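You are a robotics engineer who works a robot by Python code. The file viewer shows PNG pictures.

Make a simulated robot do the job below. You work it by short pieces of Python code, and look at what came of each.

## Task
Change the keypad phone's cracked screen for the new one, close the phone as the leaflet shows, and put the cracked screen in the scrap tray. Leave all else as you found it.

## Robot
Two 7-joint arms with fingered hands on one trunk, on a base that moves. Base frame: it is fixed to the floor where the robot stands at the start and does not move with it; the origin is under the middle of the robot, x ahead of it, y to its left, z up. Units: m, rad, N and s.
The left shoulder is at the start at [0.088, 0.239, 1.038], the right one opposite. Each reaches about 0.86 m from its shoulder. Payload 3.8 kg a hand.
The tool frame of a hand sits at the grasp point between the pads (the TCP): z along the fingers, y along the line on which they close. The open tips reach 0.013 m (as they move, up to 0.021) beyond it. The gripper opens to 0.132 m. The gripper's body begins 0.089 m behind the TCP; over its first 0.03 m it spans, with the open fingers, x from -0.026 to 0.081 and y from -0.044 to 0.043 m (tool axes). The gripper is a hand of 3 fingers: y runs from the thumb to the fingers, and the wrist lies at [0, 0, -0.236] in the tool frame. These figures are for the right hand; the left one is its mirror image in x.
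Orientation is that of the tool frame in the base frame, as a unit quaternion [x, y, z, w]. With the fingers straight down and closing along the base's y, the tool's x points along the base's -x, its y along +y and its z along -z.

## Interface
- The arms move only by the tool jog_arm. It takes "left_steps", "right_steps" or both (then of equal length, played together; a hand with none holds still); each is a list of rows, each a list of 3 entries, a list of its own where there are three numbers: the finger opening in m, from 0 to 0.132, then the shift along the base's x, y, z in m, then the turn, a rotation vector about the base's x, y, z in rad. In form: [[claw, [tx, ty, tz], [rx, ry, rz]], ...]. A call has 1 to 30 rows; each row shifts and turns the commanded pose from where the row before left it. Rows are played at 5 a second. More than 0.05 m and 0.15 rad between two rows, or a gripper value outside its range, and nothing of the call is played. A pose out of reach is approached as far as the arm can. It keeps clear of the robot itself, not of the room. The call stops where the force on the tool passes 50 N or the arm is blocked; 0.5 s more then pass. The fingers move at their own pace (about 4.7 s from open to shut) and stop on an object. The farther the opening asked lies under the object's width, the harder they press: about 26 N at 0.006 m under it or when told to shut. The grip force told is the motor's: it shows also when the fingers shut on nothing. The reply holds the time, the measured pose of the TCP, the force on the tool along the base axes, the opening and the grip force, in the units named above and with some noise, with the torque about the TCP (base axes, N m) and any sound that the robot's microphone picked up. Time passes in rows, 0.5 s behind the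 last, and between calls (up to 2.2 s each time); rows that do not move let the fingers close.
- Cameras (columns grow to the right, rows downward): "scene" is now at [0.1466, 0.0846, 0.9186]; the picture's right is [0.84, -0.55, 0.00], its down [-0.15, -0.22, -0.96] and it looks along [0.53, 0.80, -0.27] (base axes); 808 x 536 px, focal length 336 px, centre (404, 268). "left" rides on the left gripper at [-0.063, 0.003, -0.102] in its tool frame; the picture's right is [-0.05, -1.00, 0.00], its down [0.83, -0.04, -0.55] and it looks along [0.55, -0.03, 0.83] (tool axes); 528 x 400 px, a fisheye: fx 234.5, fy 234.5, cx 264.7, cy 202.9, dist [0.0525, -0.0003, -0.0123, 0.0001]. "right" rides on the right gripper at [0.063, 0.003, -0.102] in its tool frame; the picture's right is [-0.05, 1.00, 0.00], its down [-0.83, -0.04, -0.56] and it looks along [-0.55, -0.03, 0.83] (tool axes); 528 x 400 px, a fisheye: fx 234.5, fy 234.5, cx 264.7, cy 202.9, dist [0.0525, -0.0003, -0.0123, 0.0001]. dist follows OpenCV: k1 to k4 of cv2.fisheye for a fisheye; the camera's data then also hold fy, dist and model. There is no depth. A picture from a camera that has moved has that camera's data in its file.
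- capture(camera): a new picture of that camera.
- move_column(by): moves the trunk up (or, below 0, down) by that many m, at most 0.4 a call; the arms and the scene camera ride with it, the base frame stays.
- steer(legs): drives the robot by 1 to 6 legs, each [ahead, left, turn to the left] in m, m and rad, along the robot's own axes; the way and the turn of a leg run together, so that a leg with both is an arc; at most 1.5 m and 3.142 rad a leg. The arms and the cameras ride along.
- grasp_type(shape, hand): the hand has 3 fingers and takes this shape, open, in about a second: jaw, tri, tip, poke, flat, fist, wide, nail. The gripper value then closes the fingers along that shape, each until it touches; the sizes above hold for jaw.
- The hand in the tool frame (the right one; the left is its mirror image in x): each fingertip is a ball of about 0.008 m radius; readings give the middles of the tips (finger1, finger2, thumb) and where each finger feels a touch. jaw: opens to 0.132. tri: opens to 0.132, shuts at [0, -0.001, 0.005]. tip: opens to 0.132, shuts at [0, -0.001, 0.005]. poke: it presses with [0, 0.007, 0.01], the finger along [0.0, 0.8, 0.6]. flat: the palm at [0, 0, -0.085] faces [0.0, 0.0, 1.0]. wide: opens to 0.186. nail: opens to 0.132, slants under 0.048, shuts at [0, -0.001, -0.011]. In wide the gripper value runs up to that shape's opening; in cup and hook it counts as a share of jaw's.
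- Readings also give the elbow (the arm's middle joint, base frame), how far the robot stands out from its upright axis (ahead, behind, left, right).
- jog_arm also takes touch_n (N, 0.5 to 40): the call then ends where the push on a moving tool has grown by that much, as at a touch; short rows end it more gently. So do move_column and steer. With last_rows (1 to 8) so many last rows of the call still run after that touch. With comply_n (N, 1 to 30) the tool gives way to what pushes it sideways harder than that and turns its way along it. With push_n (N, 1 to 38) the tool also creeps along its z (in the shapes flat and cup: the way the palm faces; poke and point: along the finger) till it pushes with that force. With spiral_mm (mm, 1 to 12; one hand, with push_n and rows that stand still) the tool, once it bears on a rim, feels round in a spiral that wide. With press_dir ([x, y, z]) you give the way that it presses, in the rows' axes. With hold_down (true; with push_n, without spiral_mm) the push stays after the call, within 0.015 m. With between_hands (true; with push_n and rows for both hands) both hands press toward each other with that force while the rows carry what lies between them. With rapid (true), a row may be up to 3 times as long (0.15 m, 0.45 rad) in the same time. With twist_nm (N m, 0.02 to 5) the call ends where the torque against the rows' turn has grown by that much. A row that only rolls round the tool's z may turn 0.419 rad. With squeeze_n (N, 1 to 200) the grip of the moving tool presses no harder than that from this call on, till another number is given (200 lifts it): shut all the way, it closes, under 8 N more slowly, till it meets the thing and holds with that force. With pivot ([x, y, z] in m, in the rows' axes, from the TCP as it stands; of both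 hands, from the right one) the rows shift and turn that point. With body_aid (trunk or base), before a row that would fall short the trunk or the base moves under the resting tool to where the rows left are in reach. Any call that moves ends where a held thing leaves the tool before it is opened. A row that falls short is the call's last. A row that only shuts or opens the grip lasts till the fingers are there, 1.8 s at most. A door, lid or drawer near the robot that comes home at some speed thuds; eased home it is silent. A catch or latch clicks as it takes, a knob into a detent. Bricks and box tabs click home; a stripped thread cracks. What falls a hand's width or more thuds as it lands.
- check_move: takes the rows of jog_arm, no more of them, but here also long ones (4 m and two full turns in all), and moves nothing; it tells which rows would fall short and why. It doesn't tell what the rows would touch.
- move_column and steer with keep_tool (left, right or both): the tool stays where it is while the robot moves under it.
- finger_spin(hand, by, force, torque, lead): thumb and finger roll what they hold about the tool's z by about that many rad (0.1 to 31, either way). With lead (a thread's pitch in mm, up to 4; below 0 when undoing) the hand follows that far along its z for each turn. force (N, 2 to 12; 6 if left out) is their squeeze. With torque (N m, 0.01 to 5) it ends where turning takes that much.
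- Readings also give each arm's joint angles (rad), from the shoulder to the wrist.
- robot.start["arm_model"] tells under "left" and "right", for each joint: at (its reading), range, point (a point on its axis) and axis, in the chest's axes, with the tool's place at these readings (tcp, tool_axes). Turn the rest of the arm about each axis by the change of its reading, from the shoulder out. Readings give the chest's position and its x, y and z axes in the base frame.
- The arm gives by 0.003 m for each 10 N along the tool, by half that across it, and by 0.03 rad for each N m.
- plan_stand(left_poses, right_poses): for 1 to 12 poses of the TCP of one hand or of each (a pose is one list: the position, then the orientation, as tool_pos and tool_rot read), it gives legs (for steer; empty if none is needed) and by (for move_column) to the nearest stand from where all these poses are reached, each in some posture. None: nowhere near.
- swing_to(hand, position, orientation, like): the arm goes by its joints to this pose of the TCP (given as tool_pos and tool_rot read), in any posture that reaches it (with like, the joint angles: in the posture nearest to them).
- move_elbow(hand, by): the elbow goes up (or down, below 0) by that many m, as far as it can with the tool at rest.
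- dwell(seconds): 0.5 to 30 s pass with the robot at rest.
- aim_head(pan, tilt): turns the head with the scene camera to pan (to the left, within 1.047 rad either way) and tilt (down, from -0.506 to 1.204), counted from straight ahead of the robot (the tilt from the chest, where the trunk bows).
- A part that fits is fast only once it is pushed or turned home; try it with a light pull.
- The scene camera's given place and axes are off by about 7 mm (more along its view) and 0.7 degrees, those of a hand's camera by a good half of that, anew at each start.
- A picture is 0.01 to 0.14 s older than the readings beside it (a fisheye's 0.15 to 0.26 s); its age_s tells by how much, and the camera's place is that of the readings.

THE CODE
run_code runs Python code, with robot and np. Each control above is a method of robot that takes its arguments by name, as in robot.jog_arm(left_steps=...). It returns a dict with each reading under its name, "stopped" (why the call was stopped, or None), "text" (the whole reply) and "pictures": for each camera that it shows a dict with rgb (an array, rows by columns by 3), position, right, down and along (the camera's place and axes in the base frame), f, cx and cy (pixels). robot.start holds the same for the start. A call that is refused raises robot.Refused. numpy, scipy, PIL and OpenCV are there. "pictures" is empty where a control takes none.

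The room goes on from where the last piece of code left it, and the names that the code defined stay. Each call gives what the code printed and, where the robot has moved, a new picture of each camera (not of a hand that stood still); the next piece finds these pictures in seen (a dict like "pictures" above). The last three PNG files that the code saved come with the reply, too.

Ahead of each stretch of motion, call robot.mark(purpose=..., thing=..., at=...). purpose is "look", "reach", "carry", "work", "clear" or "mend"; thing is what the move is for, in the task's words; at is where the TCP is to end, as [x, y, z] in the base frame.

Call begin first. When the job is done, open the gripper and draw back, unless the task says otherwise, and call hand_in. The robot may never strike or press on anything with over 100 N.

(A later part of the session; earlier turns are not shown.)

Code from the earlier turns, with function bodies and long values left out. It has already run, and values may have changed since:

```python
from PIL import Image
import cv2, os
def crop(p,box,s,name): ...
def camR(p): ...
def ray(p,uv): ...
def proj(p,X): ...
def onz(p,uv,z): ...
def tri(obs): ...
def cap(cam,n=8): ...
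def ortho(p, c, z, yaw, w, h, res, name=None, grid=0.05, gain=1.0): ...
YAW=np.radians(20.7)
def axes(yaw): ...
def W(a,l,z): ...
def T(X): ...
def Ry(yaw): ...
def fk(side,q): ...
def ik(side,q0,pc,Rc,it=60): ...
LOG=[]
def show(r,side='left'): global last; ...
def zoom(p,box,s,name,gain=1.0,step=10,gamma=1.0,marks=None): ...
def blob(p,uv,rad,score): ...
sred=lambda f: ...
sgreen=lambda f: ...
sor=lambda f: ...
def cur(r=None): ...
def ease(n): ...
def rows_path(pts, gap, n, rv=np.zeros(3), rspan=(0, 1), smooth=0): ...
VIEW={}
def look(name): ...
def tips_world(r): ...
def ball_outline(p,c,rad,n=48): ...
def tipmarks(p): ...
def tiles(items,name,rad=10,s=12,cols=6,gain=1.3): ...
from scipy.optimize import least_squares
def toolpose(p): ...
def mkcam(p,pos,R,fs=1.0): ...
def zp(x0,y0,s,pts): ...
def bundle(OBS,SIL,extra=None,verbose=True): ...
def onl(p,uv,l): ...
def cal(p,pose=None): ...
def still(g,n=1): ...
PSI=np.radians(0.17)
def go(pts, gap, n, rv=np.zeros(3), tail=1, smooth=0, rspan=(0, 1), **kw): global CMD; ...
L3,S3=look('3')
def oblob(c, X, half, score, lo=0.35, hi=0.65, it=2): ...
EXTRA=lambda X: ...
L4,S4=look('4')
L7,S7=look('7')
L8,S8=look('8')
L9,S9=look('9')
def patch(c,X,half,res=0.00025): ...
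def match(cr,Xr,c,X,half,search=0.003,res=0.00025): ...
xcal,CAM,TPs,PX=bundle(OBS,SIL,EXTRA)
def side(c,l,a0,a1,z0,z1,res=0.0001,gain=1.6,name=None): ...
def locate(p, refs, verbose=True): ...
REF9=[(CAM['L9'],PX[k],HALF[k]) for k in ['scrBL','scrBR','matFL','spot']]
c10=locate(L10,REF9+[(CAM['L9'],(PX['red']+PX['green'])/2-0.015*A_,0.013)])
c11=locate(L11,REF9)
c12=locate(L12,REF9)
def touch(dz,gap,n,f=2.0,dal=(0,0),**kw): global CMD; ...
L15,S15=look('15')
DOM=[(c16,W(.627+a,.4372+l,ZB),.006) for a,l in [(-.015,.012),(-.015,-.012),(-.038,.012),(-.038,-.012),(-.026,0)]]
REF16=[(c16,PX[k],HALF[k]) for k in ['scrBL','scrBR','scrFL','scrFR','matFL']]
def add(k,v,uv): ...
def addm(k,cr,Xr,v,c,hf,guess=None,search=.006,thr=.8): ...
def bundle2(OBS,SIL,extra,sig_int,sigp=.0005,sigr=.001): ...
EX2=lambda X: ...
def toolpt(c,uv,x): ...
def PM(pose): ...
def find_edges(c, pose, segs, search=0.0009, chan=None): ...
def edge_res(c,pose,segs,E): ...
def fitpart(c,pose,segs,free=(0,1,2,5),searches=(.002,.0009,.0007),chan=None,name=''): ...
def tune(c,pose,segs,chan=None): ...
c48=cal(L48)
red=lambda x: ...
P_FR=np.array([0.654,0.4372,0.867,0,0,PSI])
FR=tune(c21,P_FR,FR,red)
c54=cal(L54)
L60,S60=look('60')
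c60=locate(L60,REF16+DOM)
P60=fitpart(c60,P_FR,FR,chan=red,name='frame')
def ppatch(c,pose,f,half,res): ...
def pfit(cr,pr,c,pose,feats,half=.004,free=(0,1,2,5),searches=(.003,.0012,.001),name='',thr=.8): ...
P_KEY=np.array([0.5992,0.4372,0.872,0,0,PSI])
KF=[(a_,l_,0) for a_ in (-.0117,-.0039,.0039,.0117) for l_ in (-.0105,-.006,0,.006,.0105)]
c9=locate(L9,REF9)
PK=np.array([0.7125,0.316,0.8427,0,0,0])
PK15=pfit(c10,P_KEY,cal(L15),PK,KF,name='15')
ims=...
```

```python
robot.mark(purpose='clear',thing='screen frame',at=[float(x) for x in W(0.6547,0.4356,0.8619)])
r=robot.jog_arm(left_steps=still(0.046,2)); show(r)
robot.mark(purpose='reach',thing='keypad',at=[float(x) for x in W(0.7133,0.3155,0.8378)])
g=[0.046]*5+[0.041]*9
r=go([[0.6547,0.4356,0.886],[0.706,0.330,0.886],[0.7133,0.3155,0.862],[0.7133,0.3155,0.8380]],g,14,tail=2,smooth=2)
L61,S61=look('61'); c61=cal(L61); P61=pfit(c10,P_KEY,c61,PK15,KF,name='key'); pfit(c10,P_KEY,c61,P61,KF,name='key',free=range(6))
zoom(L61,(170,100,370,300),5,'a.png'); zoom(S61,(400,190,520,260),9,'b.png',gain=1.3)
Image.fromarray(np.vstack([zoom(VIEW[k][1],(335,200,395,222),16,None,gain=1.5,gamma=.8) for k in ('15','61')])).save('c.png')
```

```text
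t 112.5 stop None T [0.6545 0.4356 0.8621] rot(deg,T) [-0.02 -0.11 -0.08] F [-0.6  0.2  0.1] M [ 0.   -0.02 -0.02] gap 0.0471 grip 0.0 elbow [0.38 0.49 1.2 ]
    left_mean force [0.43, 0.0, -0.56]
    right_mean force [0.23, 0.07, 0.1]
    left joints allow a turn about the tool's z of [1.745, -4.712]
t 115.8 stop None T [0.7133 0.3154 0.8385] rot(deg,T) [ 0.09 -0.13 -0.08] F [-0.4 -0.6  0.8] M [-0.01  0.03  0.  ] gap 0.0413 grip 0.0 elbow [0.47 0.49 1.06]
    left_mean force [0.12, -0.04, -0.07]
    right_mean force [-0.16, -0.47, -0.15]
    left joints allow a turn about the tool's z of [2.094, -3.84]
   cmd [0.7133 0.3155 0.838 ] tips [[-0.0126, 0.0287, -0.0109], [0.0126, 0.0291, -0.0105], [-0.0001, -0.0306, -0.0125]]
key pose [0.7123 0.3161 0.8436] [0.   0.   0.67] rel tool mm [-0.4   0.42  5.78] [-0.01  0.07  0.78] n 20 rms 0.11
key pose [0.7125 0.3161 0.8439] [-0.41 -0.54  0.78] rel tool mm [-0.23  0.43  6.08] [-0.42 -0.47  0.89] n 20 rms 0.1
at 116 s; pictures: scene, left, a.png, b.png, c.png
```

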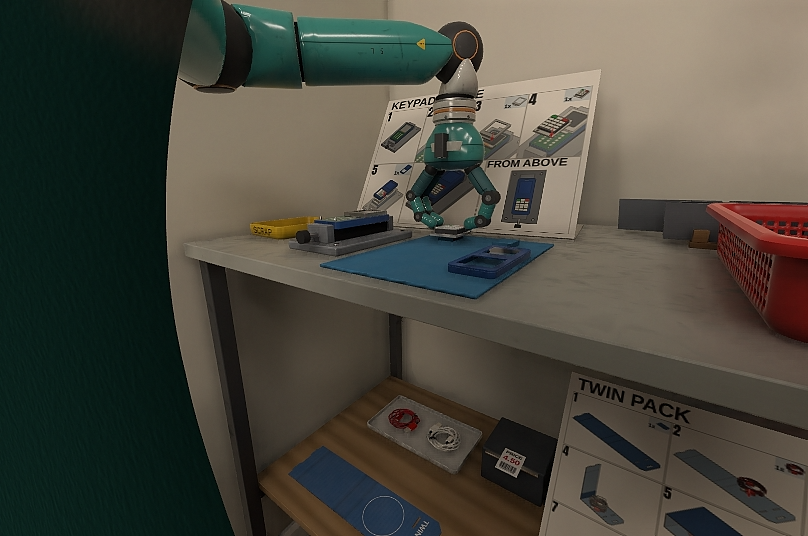

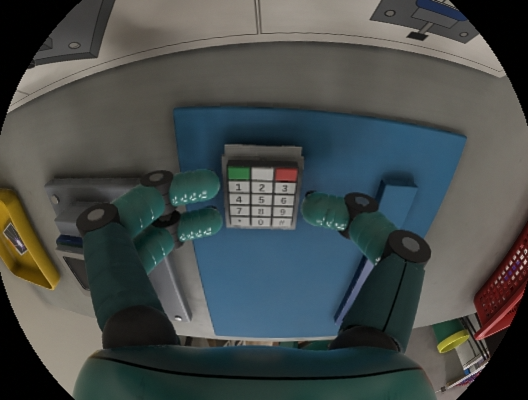

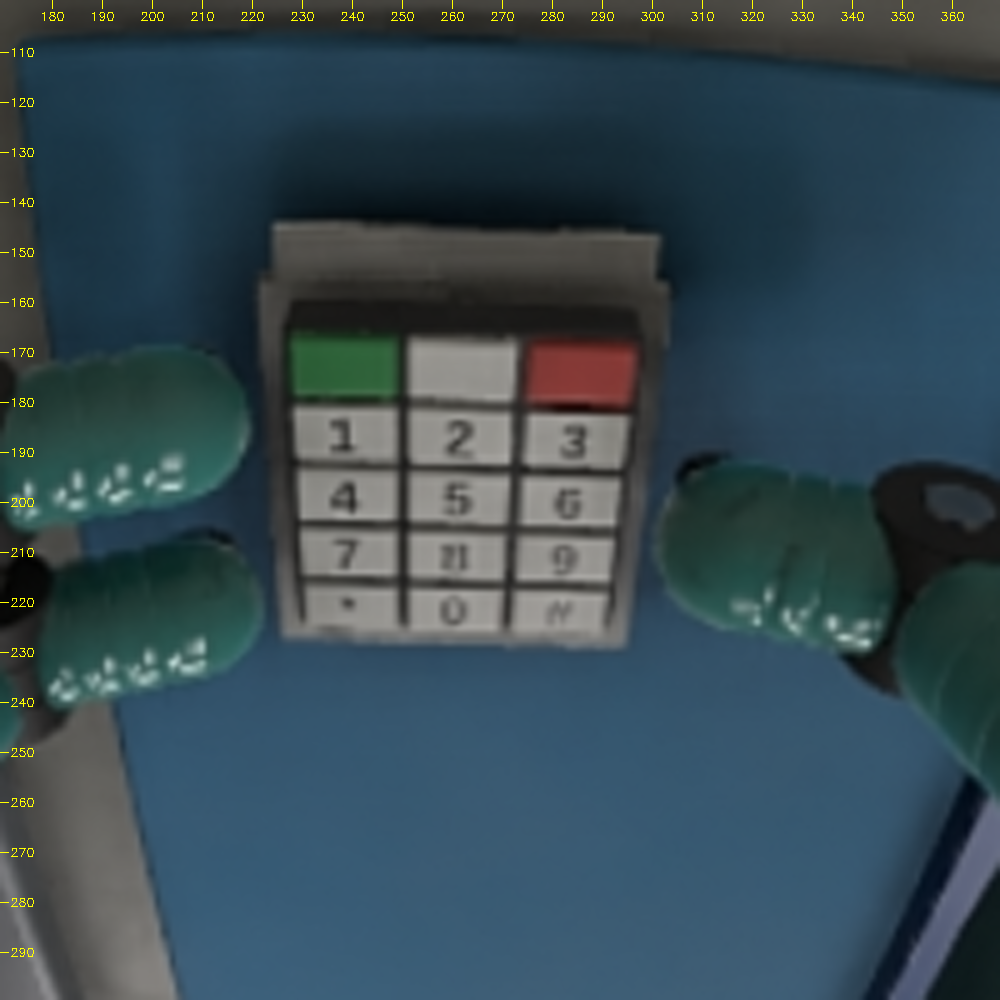

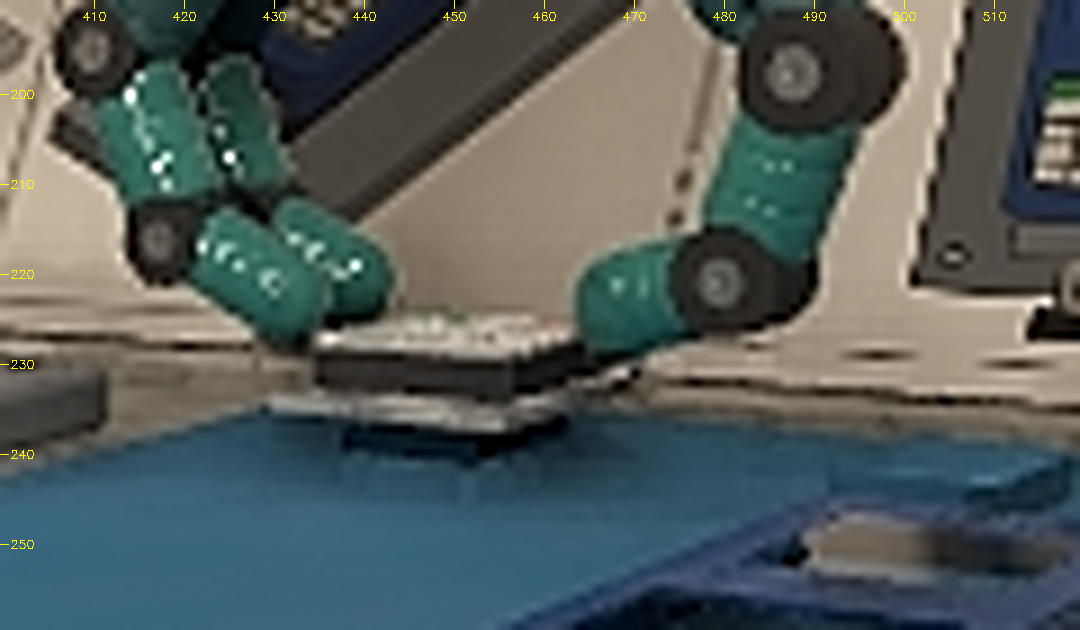

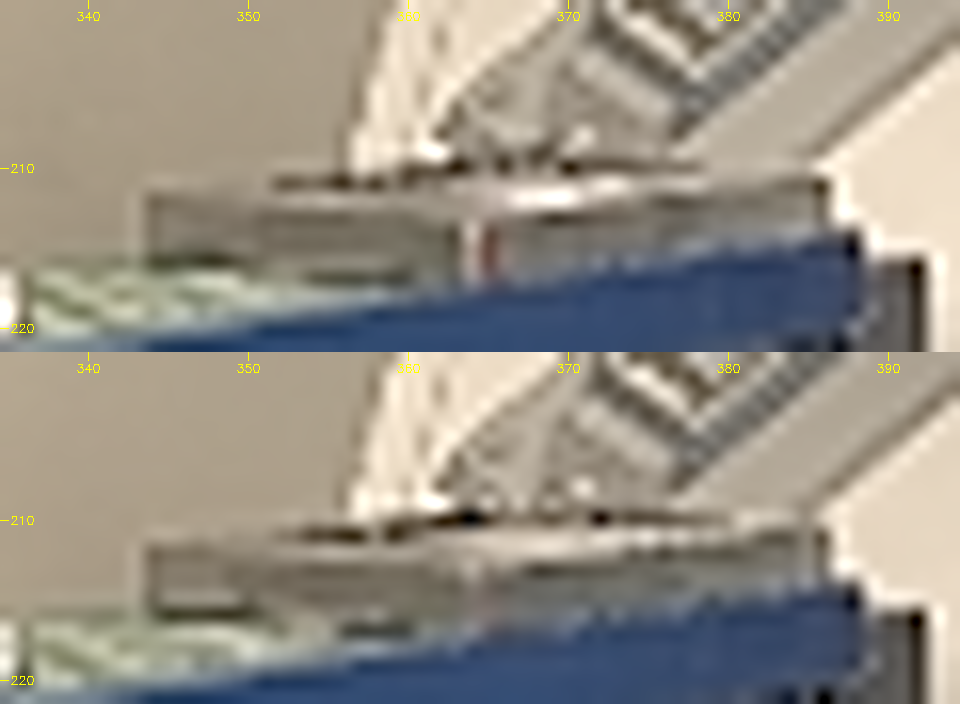

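```python
r=go([[0.7131,0.3156,0.8369]],[0.038,0.036],2,tail=0)
r=robot.jog_arm(left_steps=still(0.022,4),squeeze_n=8); show(r); print(r['left_fingertips'])
L62,S62=look('62'); c62=cal(L62); P62=pfit(c10,P_KEY,c62,P61,KF,name='key'); pfit(c10,P_KEY,c62,P62,KF,name='key',free=range(6))
zoom(L62,(170,100,370,300),5,'a.png'); zoom(S62,(400,190,520,260),9,'b.png',gain=1.3)
```

```text
t 116.9 stop None T [0.7122 0.3167 0.8373] rot(deg,T) [ 0.09 -0.13 -0.19] F [ 0.3 -0.4  0.5] M [-0.04  0.01 -0.02] gap 0.0364 grip 0.0 elbow [0.47 0.49 1.06]
    left joints allow a turn about the tool's z of [2.094, -3.84]
   cmd [0.7131 0.3156 0.8369] tips [[-0.0114, 0.0261, -0.0107], [0.0117, 0.0266, -0.0107], [-0.0001, -0.027, -0.0122]]
t 118.3 stop None T [0.7121 0.3158 0.8383] rot(deg,T) [ 0.09 -0.13 -0.19] F [0.7 0.2 2.6] M [0.05 0.01 0.  ] gap 0.0301 grip 7.8 elbow [0.47 0.49 1.06]
    left_mean force [-0.13, 0.29, 1.63]
    left_touch [[-0.0123, 0.0175, -0.0042], [0.0103, 0.0181, -0.0044], [0.0007, -0.0188, -0.0037]]
    right_mean force [0.2, -0.09, -0.09]
    left joints allow a turn about the tool's z of [2.094, -3.84]
[[-0.0114, 0.0237, -0.0108], [0.0117, 0.0224, -0.011], [-0.0003, -0.0252, -0.0114]]
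key pose [0.7115 0.316  0.8441] [0.   0.   0.14] rel tool mm [-0.49  0.14  6.37] [-0.01  0.08  0.31] n 20 rms 0.09
key pose [0.7117 0.316  0.8443] [-0.12 -0.37  0.19] rel tool mm [-0.34  0.14  6.61] [-0.13 -0.29  0.36] n 20 rms 0.09
at 118 s; pictures: scene, left, a.png, b.png
```

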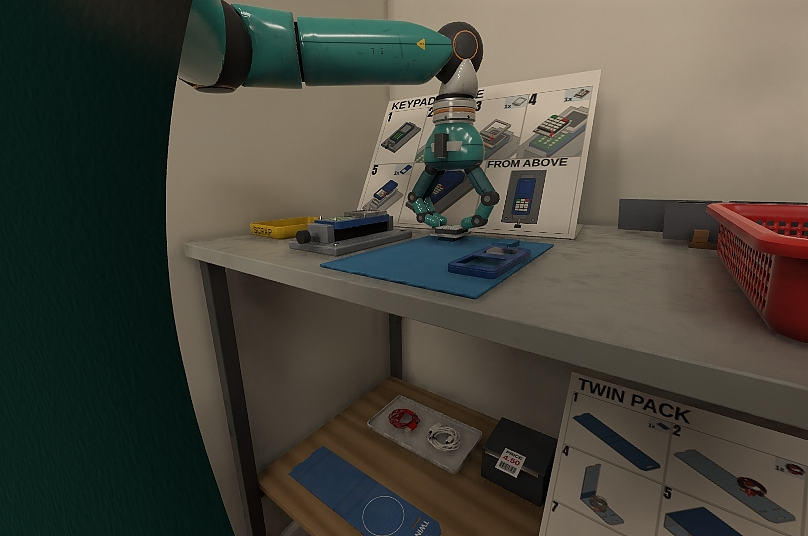

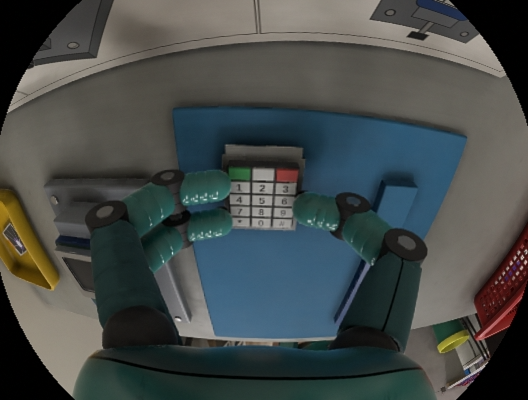

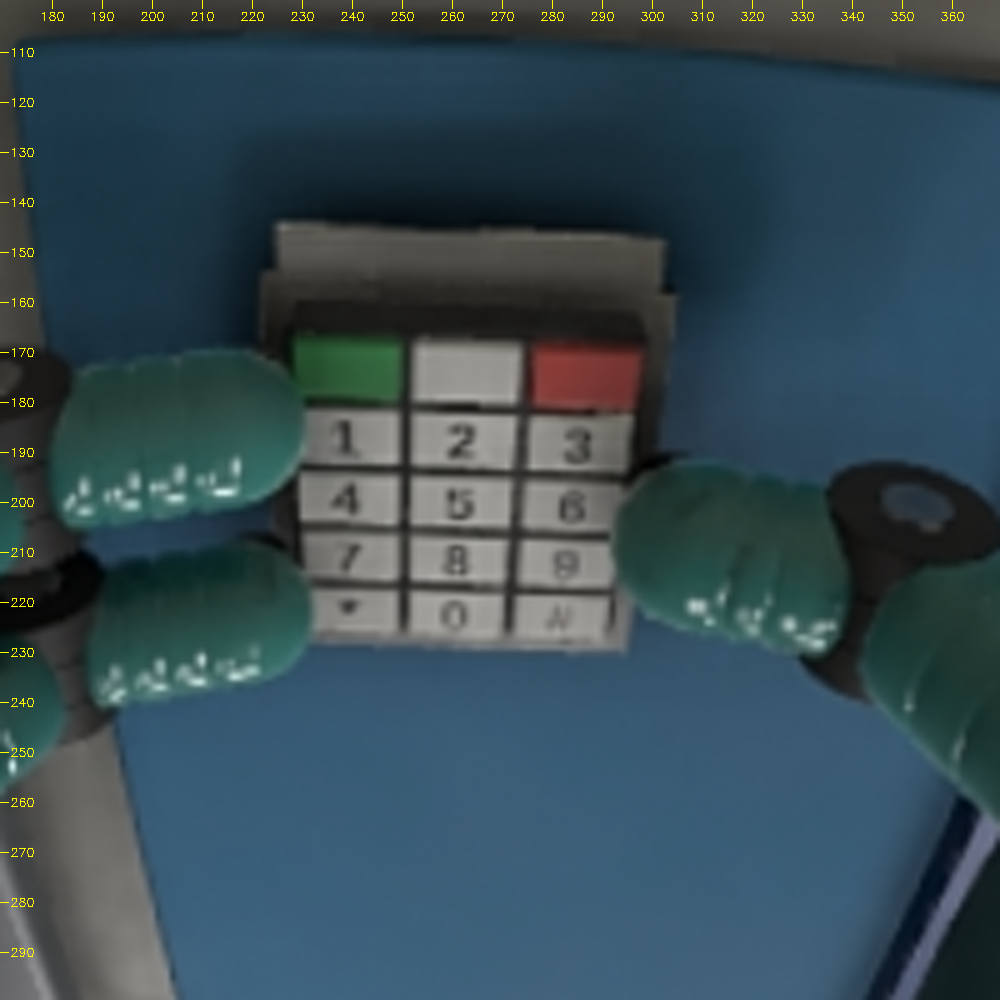

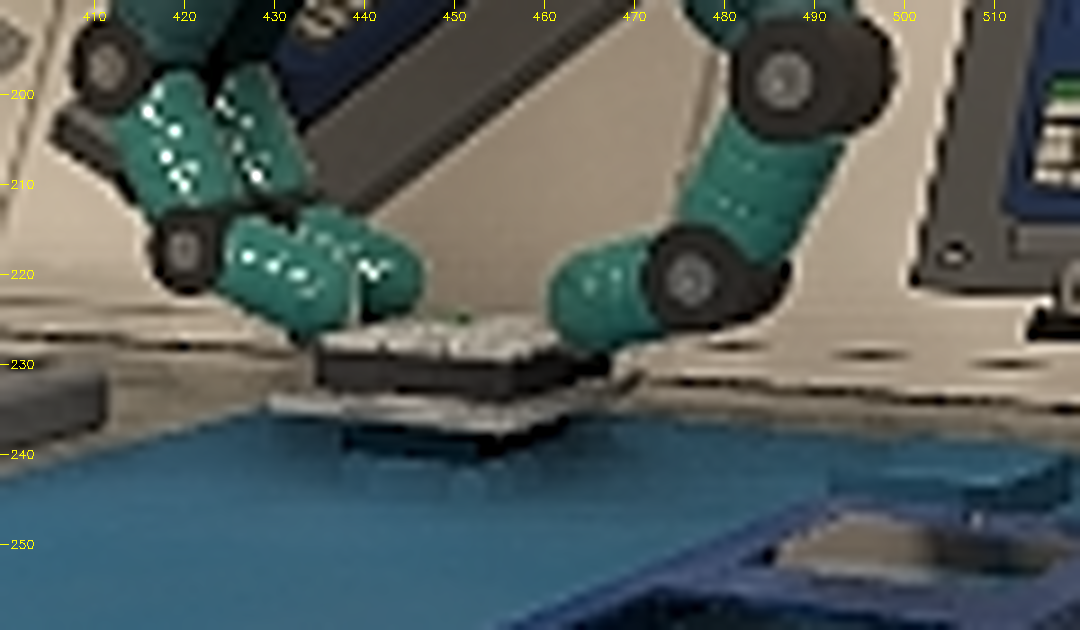

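```python
robot.mark(purpose='carry',thing='keypad',at=[float(x) for x in W(0.6002,0.4367,0.866)])
r=go([[0.7131,0.3156,0.862],[0.695,0.335,0.888],[0.6002,0.4367,0.890],[0.6002,0.4367,0.8742]],0.022,15,tail=2,smooth=2)
L63,S63=look('63'); print([(T(x[1]),x[2]) for x in REF9],[(T(x[1]),x[2]) for x in REF16])
c63=locate(L63,REF9); P63=pfit(c10,P_KEY,c63,P_KEY+[0,0,.008,0,0,0],KF,name='key'); pfit(c10,P_KEY,c63,P63,KF,name='key',free=range(6))
fitpart(c63,P_FR,FR,chan=red,name='frame63');fitpart(c10,P_FR,FR,chan=red,name='frame10');fitpart(c9,P_FR,FR,chan=red,name='frame9')
zoom(L63,(170,50,370,270),5,'a.png'); zoom(S63,(285,170,420,262),7,'b.png')
```

```text
t 121.9 stop None T [0.5983 0.4357 0.8752] rot(deg,T) [-0.04 -0.23 -0.19] F [ 0.3 -0.3 -0.1] M [0.   0.01 0.  ] gap 0.0299 grip 7.9 elbow [0.34 0.48 1.25]
    left_mean force [-0.02, 0.21, -0.13]
    left_touch [[-0.012, 0.0172, -0.0034], [0.0115, 0.0181, -0.0038], [0.0003, -0.0186, -0.005]]
    right_mean force [0.39, -0.11, -0.07]
    left joints allow a turn about the tool's z of [1.745, -4.538]
   cmd [0.6002 0.4367 0.8742] tips [[-0.0114, 0.0237, -0.0108], [0.0117, 0.0224, -0.011], [-0.0003, -0.0252, -0.0114]]
[(array([0.6997, 0.4753, 0.8349]), 0.0045), (array([0.6999, 0.3995, 0.8348]), 0.0045), (array([0.4978, 0.3659, 0.8234]), 0.006), (array([0.6571, 0.4313, 0.8655]), 0.009)] [(array([0.6997, 0.4753, 0.8349]), 0.0045), (array([0.6999, 0.3995, 0.8348]), 0.0045), (array([0.5539, 0.4746, 0.835 ]), 0.0045), (array([0.554 , 0.3991, 0.8349]), 0.0045), (array([0.4978, 0.3659, 0.8234]), 0.006)]
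located [0.5989 0.4364 0.8743] rot [-0.02 -0.09 -0.12] corr [0.0001 0.0001 0.0001] n 3 res [ 0.   0.1 -0.1 -0.1  0.1  0.1]
key pose [0.5984 0.4366 0.8802] [ 0.    0.   -0.12] rel tool mm [-0.52  0.16  5.9 ] [0.02 0.09 0.01] n 20 rms 0.11
key pose [0.5985 0.4366 0.8803] [-0.78 -0.17  0.11] rel tool mm [-0.44  0.16  6.01] [-0.76 -0.08  0.23] n 20 rms 0.09
frame63 pose [0.6538 0.4371 0.8661] [0.   0.   0.07] rel tool mm [54.88  0.71 -8.22] [0.02 0.09 0.19] res [(33, 0.03), (33, -0.02), (28, -0.03), (28, 0.33), (38, 0.01)]
frame10 pose [0.6539 0.4372 0.8663] [0.   0.   0.19] rel tool mm [54.6  -0.12 -8.6 ] [-0.09  0.16 -0.15] res [(33, 0.01), (32, 0.01), (28, -0.03), (28, -0.01), (38, 0.02)]
frame9 pose [0.654  0.4372 0.8661] [0.   0.   0.12] rel tool mm [ 55.19  -0.79 -31.5 ] [-0.06  0.22 -0.2 ] res [(33, -0.0), (31, -0.01), (28, -0.06), (28, 0.02), (38, 0.02)]
at 122 s; pictures: scene, left, a.png, b.png
```

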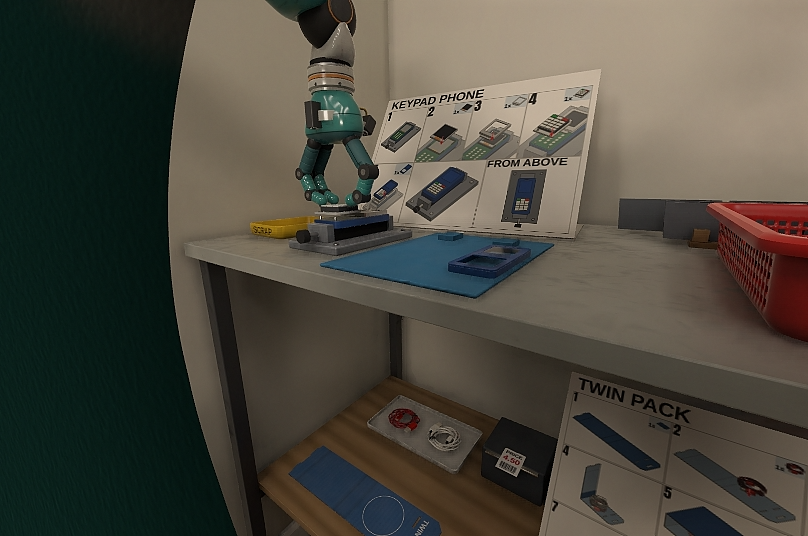

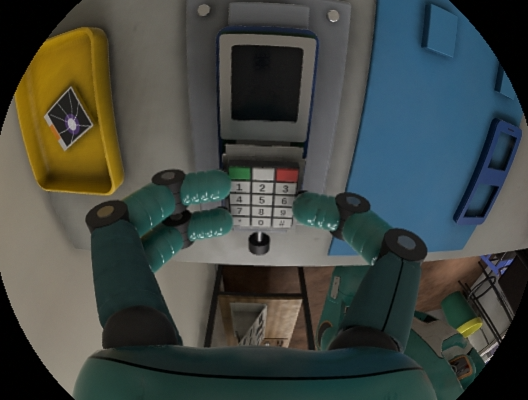

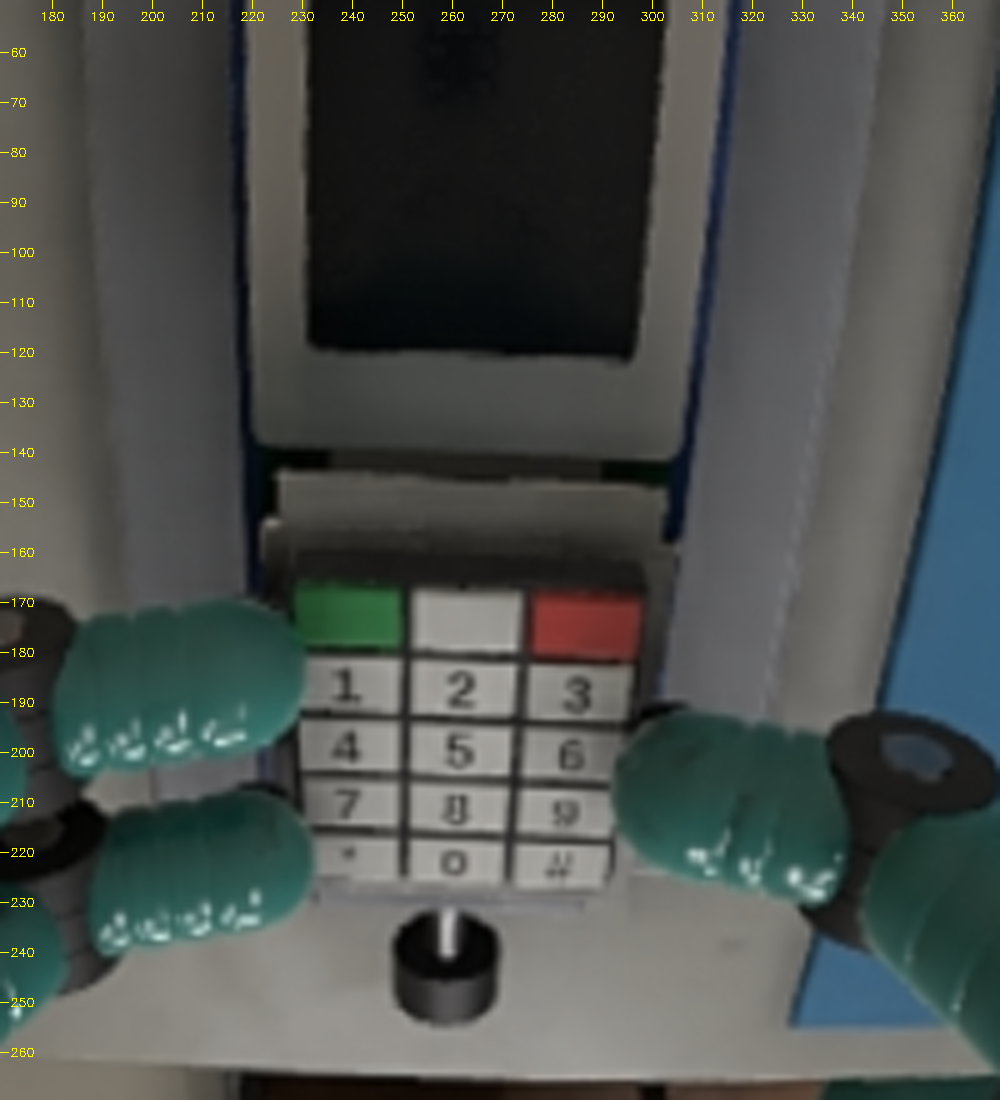

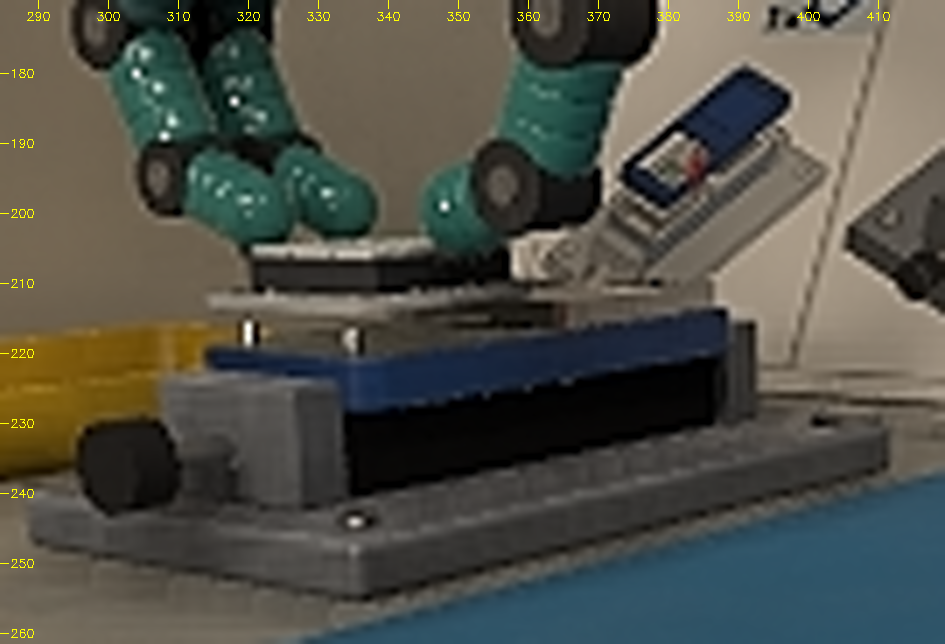

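```python
r=go([[0.6005,0.4371,0.8725],[0.6005,0.4371,0.8690]],0.022,4,tail=2,touch_n=2.5)
L64,S64=look('64'); c64=locate(L64,REF9); P64=pfit(c10,P_KEY,c64,P_KEY+[0,0,.003,0,0,0],KF,name='key'); pfit(c10,P_KEY,c64,P64,KF,name='key',free=range(6))
fitpart(c64,P_FR,FR,chan=red,name='frame')
zoom(L64,(170,50,370,270),5,'a.png'); zoom(S64,(285,170,420,262),7,'b.png')
```

```text
t 123.3 stop None T [0.5991 0.4362 0.8693] rot(deg,T) [-0.04 -0.23 -0.19] F [-0.2 -0.5  0.8] M [-0.01 -0.06  0.  ] gap 0.0299 grip 8.1 elbow [0.34 0.47 1.25]
    left_mean force [0.1, 0.11, -0.26]
    left_touch [[-0.0123, 0.0177, -0.0036], [0.011, 0.0175, -0.0035], [0.0011, -0.0187, -0.0043]]
    right_mean force [-0.06, 0.06, 0.24]
    left joints allow a turn about the tool's z of [1.745, -4.538]
   cmd [0.6005 0.4371 0.869 ] tips [[-0.0114, 0.0237, -0.0108], [0.0117, 0.0224, -0.011], [-0.0003, -0.0252, -0.0114]]
located [0.5995 0.4367 0.869 ] rot [-0.01 -0.1  -0.13] corr [-0.0002  0.0001 -0.0001] n 2 res [-0.1  0.   0.1  0. ]
key pose [0.599  0.4369 0.8749] [ 0.    0.   -0.12] rel tool mm [-0.53  0.16  5.88] [0.01 0.1  0.01] n 20 rms 0.11
key pose [0.599  0.4369 0.875 ] [-0.79 -0.16  0.1 ] rel tool mm [-0.46  0.16  5.99] [-0.78 -0.07  0.23] n 20 rms 0.08
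frame pose [0.6538 0.4372 0.8663] [0.   0.   0.02] rel tool mm [54.31  0.5  -2.76] [0.01 0.1  0.15] res [(33, 0.03), (33, -0.02), (28, -0.04), (28, 0.27), (38, 0.01)]
at 123 s; pictures: scene, left, a.png, b.png
```

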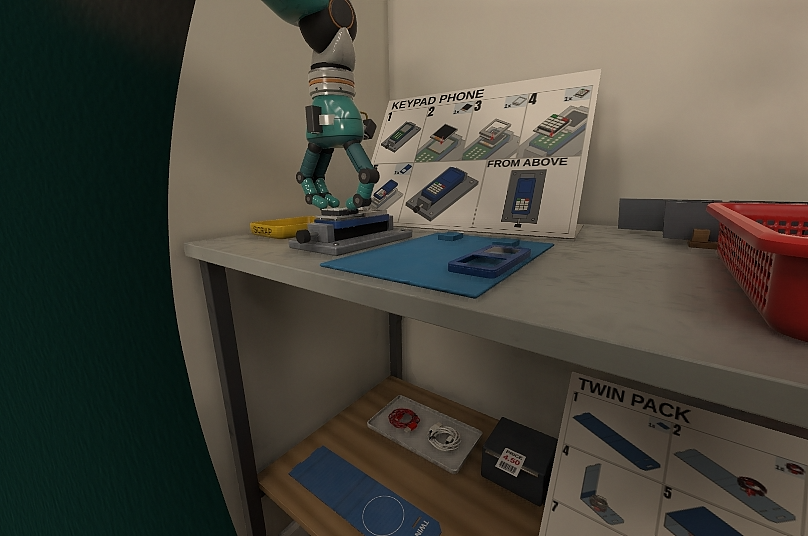

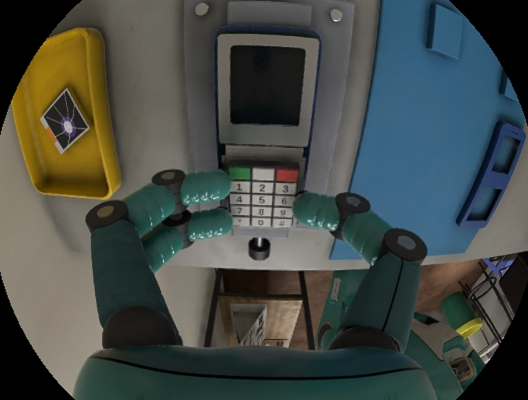

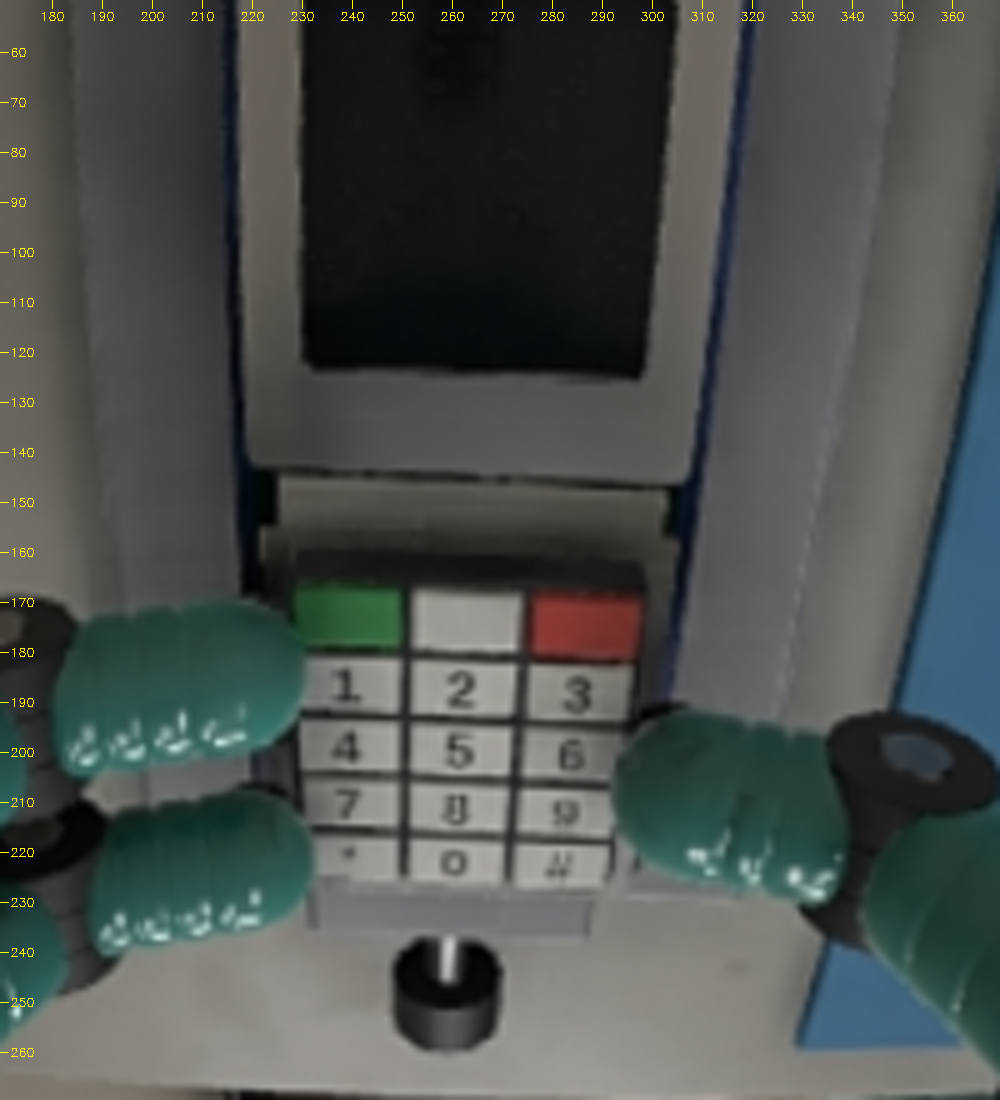

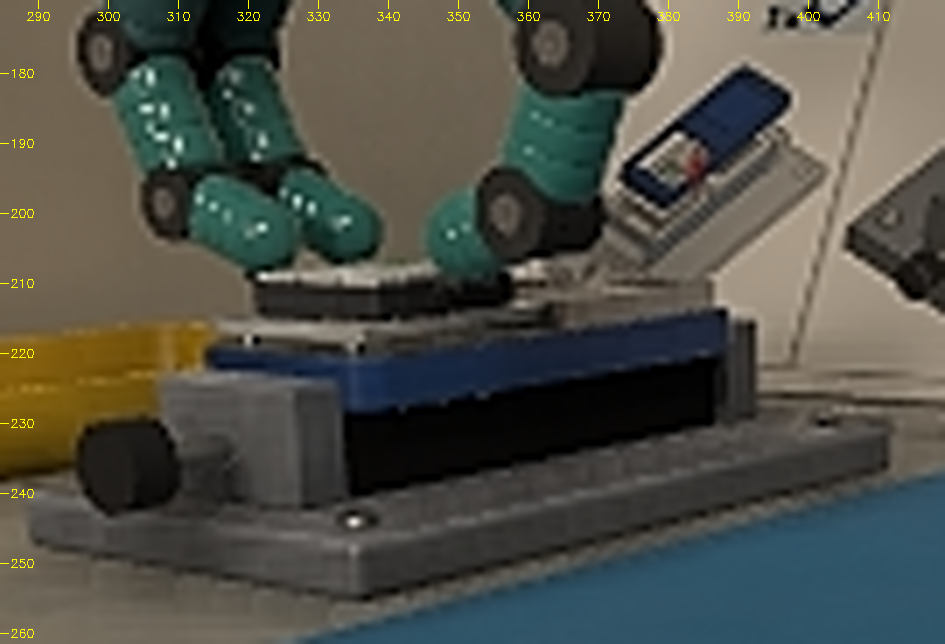

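```python
r=go([[0.6005,0.4372,0.8645]],0.022,4,tail=2,touch_n=5)
L65,S65=look('65'); c65=locate(L65,REF9); P65=pfit(c10,P_KEY,c65,P_KEY,KF,name='key'); pfit(c10,P_KEY,c65,P65,KF,name='key',free=range(6))
fitpart(c65,P_FR,FR,chan=red,name='frame')
zoom(L65,(170,50,370,270),5,'a.png')
Image.fromarray(np.vstack([zoom(VIEW[k][1],(305,195,395,232),12,None,gain=1.4,gamma=.8) for k in ('9','65')])).save('b.png')
```

```text
t 124.7 stop None T [0.599  0.4378 0.8664] rot(deg,T) [ 0.2  -0.15 -0.19] F [0.4 0.9 2.8] M [ 0.05 -0.02  0.  ] gap 0.03 grip 7.9 elbow [0.34 0.48 1.24]
    left_mean force [0.02, 0.48, 3.98]
    left_touch [[-0.0121, 0.0179, -0.0037], [0.0111, 0.0177, -0.0037], [-0.0001, -0.0188, -0.0037]]
    right_mean force [0.08, 0.04, 0.14]
    left joints allow a turn about the tool's z of [1.745, -4.538]
   cmd [0.6005 0.4372 0.8645] tips [[-0.0114, 0.0237, -0.0108], [0.0117, 0.0224, -0.011], [-0.0003, -0.0252, -0.0114]]
located [0.5993 0.4374 0.8663] rot [ 0.16 -0.13 -0.12] corr [-0.0008 -0.0002 -0.0003] n 2 res [-0.1  0.1  0.3 -0. ]
key pose [0.5988 0.4374 0.8724] [0.   0.   0.14] rel tool mm [-0.48  0.02  6.08] [-0.16  0.13  0.26] n 20 rms 0.07
key pose [0.599  0.4374 0.8727] [-0.04 -0.42  0.15] rel tool mm [-0.3   0.02  6.38] [-0.19 -0.28  0.27] n 20 rms 0.07
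frame pose [0.6539 0.4373 0.8666] [0.   0.   0.07] rel tool mm [54.59 -0.17  0.32] [-0.16  0.13  0.19] res [(33, 0.01), (33, -0.02), (28, -0.02), (24, 0.32), (38, 0.01)]
at 125 s; pictures: scene, a.png, b.png
```

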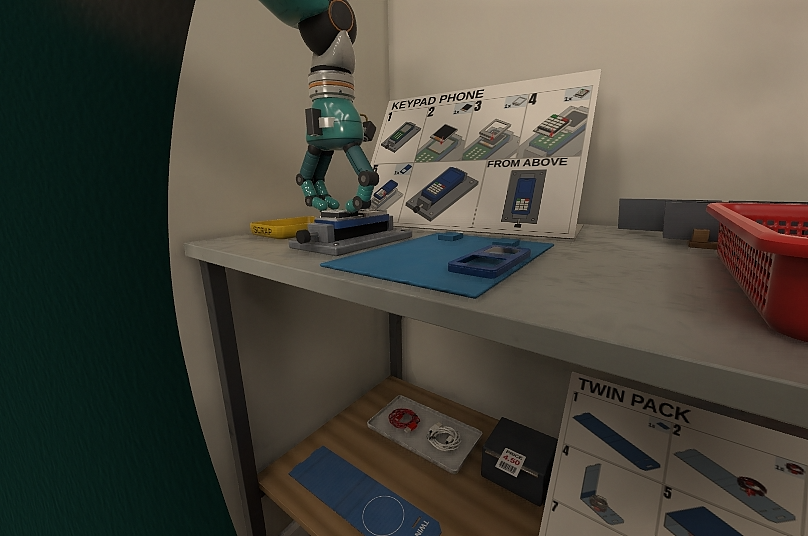

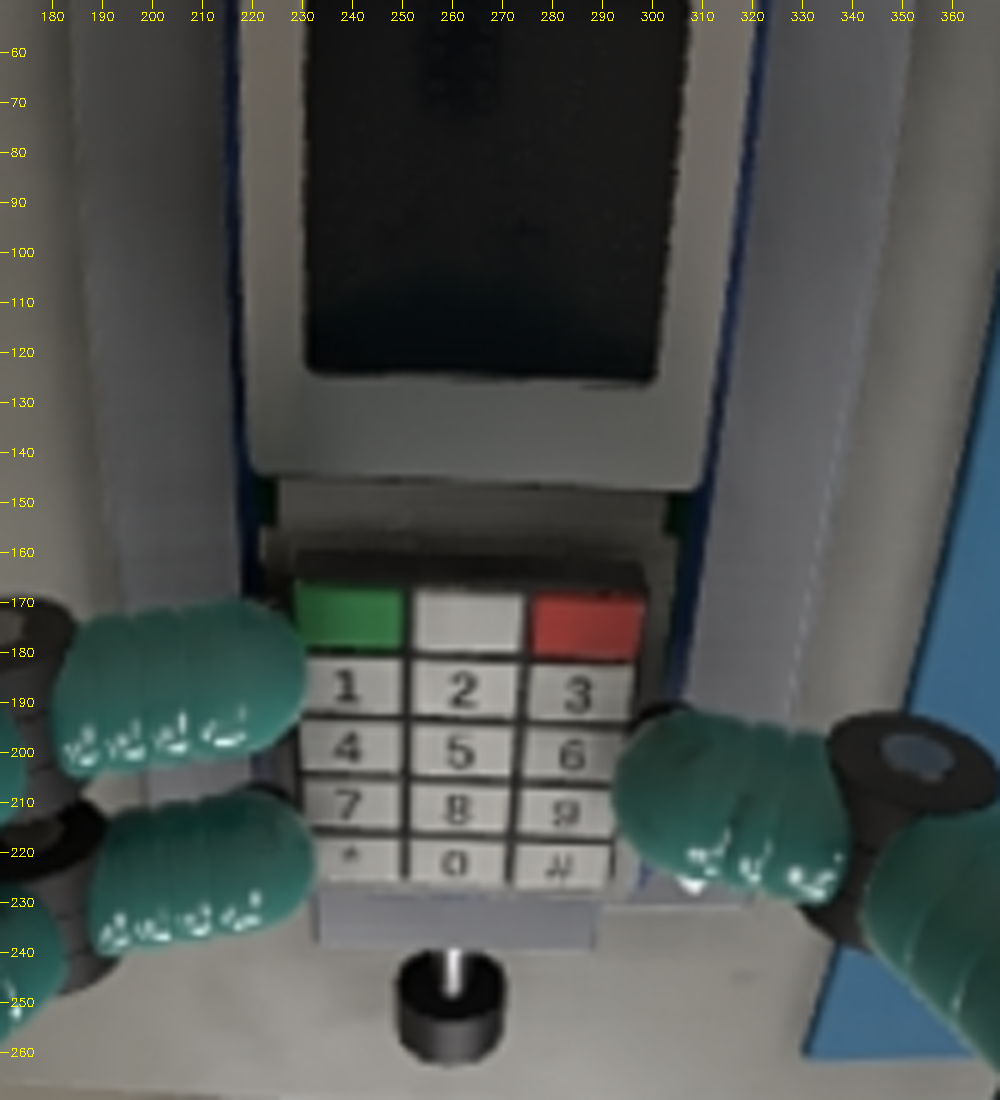

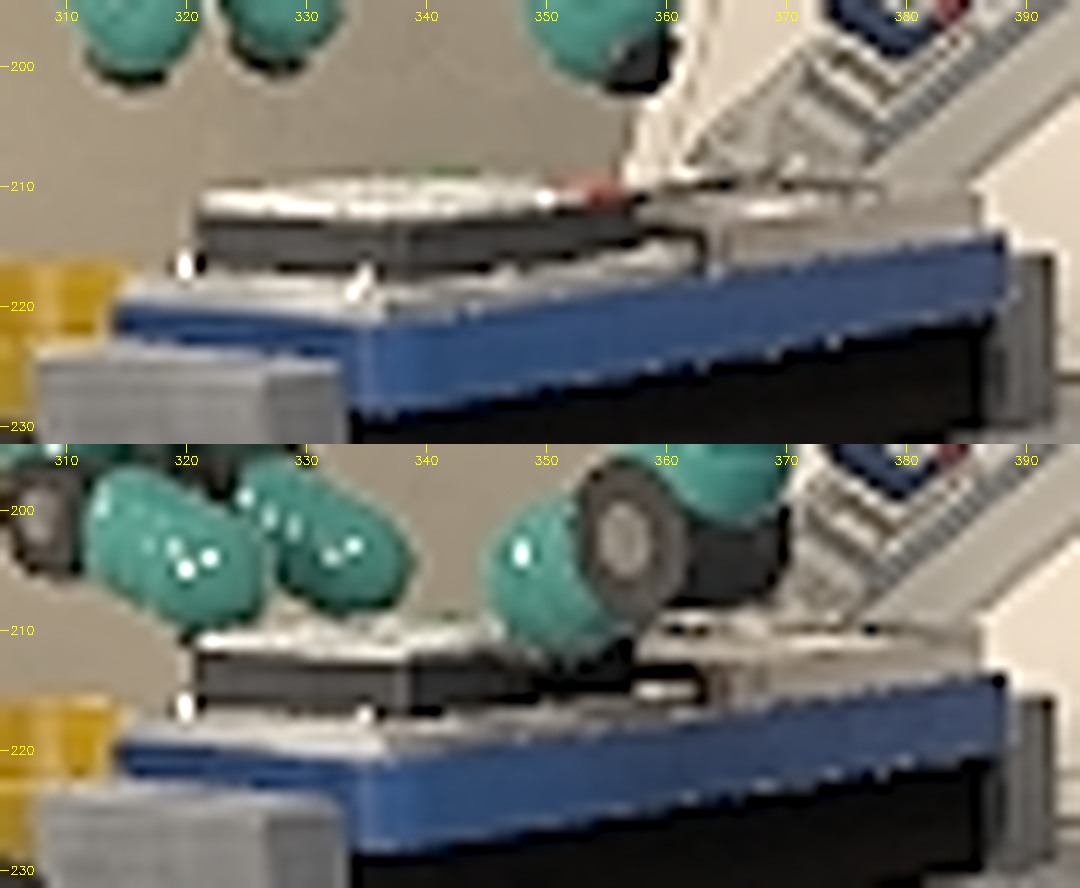

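```python
print(CAM.keys())
c3=CAM['L3']; c4=CAM['L4']; print('tp' in c3, [k for k in c3])
c3=locate(L3,REF16); c4=locate(L4,REF16); c7=cal(L7); c8=cal(L8)
ims=[ortho(c3,W(0.627,0.4372,0),0.8695,YAW,0.07,0.14,0.00016,None,0.01,1.6),ortho(c4,W(0.627,0.4372,0),0.8695,YAW,0.07,0.14,0.00016,None,0.01,1.6),ortho(c8,W(0.605,0.206,0),0.8327,YAW,0.07,0.14,0.00016,None,0.01,1.6)]
Image.fromarray(np.hstack(ims)).save('a.png')
ims=[ortho(c,W(0.605,0.206,0),0.8327,YAW,0.07,0.14,0.00016,None,0.01,1.6) for c in (c48,c54,c65)]
Image.fromarray(np.hstack(ims)).save('b.png')
Image.fromarray(np.hstack([zoom(L,(190,50,340,280),4,None,gain=1.4) for L in (L4,L7)])).save('c.png')
```

```text
dict_keys(['L0', 'L1', 'L2', 'L3', 'L4', 'L5', 'L9', 'S0', 'S1', 'S2'])
False ['position', 'right', 'down', 'along', 'f', 'cx', 'cy', 'fy', 'dist', 'model', 'age_s', 'rgb', 'f32', 'r']
located [0.628  0.4379 0.869 ] rot [-0.22  0.04  0.37] corr [ 0.0002 -0.0001 -0.0002] n 5 res [ 0.2  0.1 -0.  -0.2 -0.1 -0.1 -0.1  0.1 -0.   0.1]
located [0.6272 0.4371 0.8696] rot [-0.2   0.14  0.33] corr [0.     0.0003 0.0001] n 5 res [-0.1  0.3  0.1 -0.1 -0.2 -0.1  0.1 -0.   0.  -0.1]
at 125 s; pictures: a.png, b.png, c.png
```

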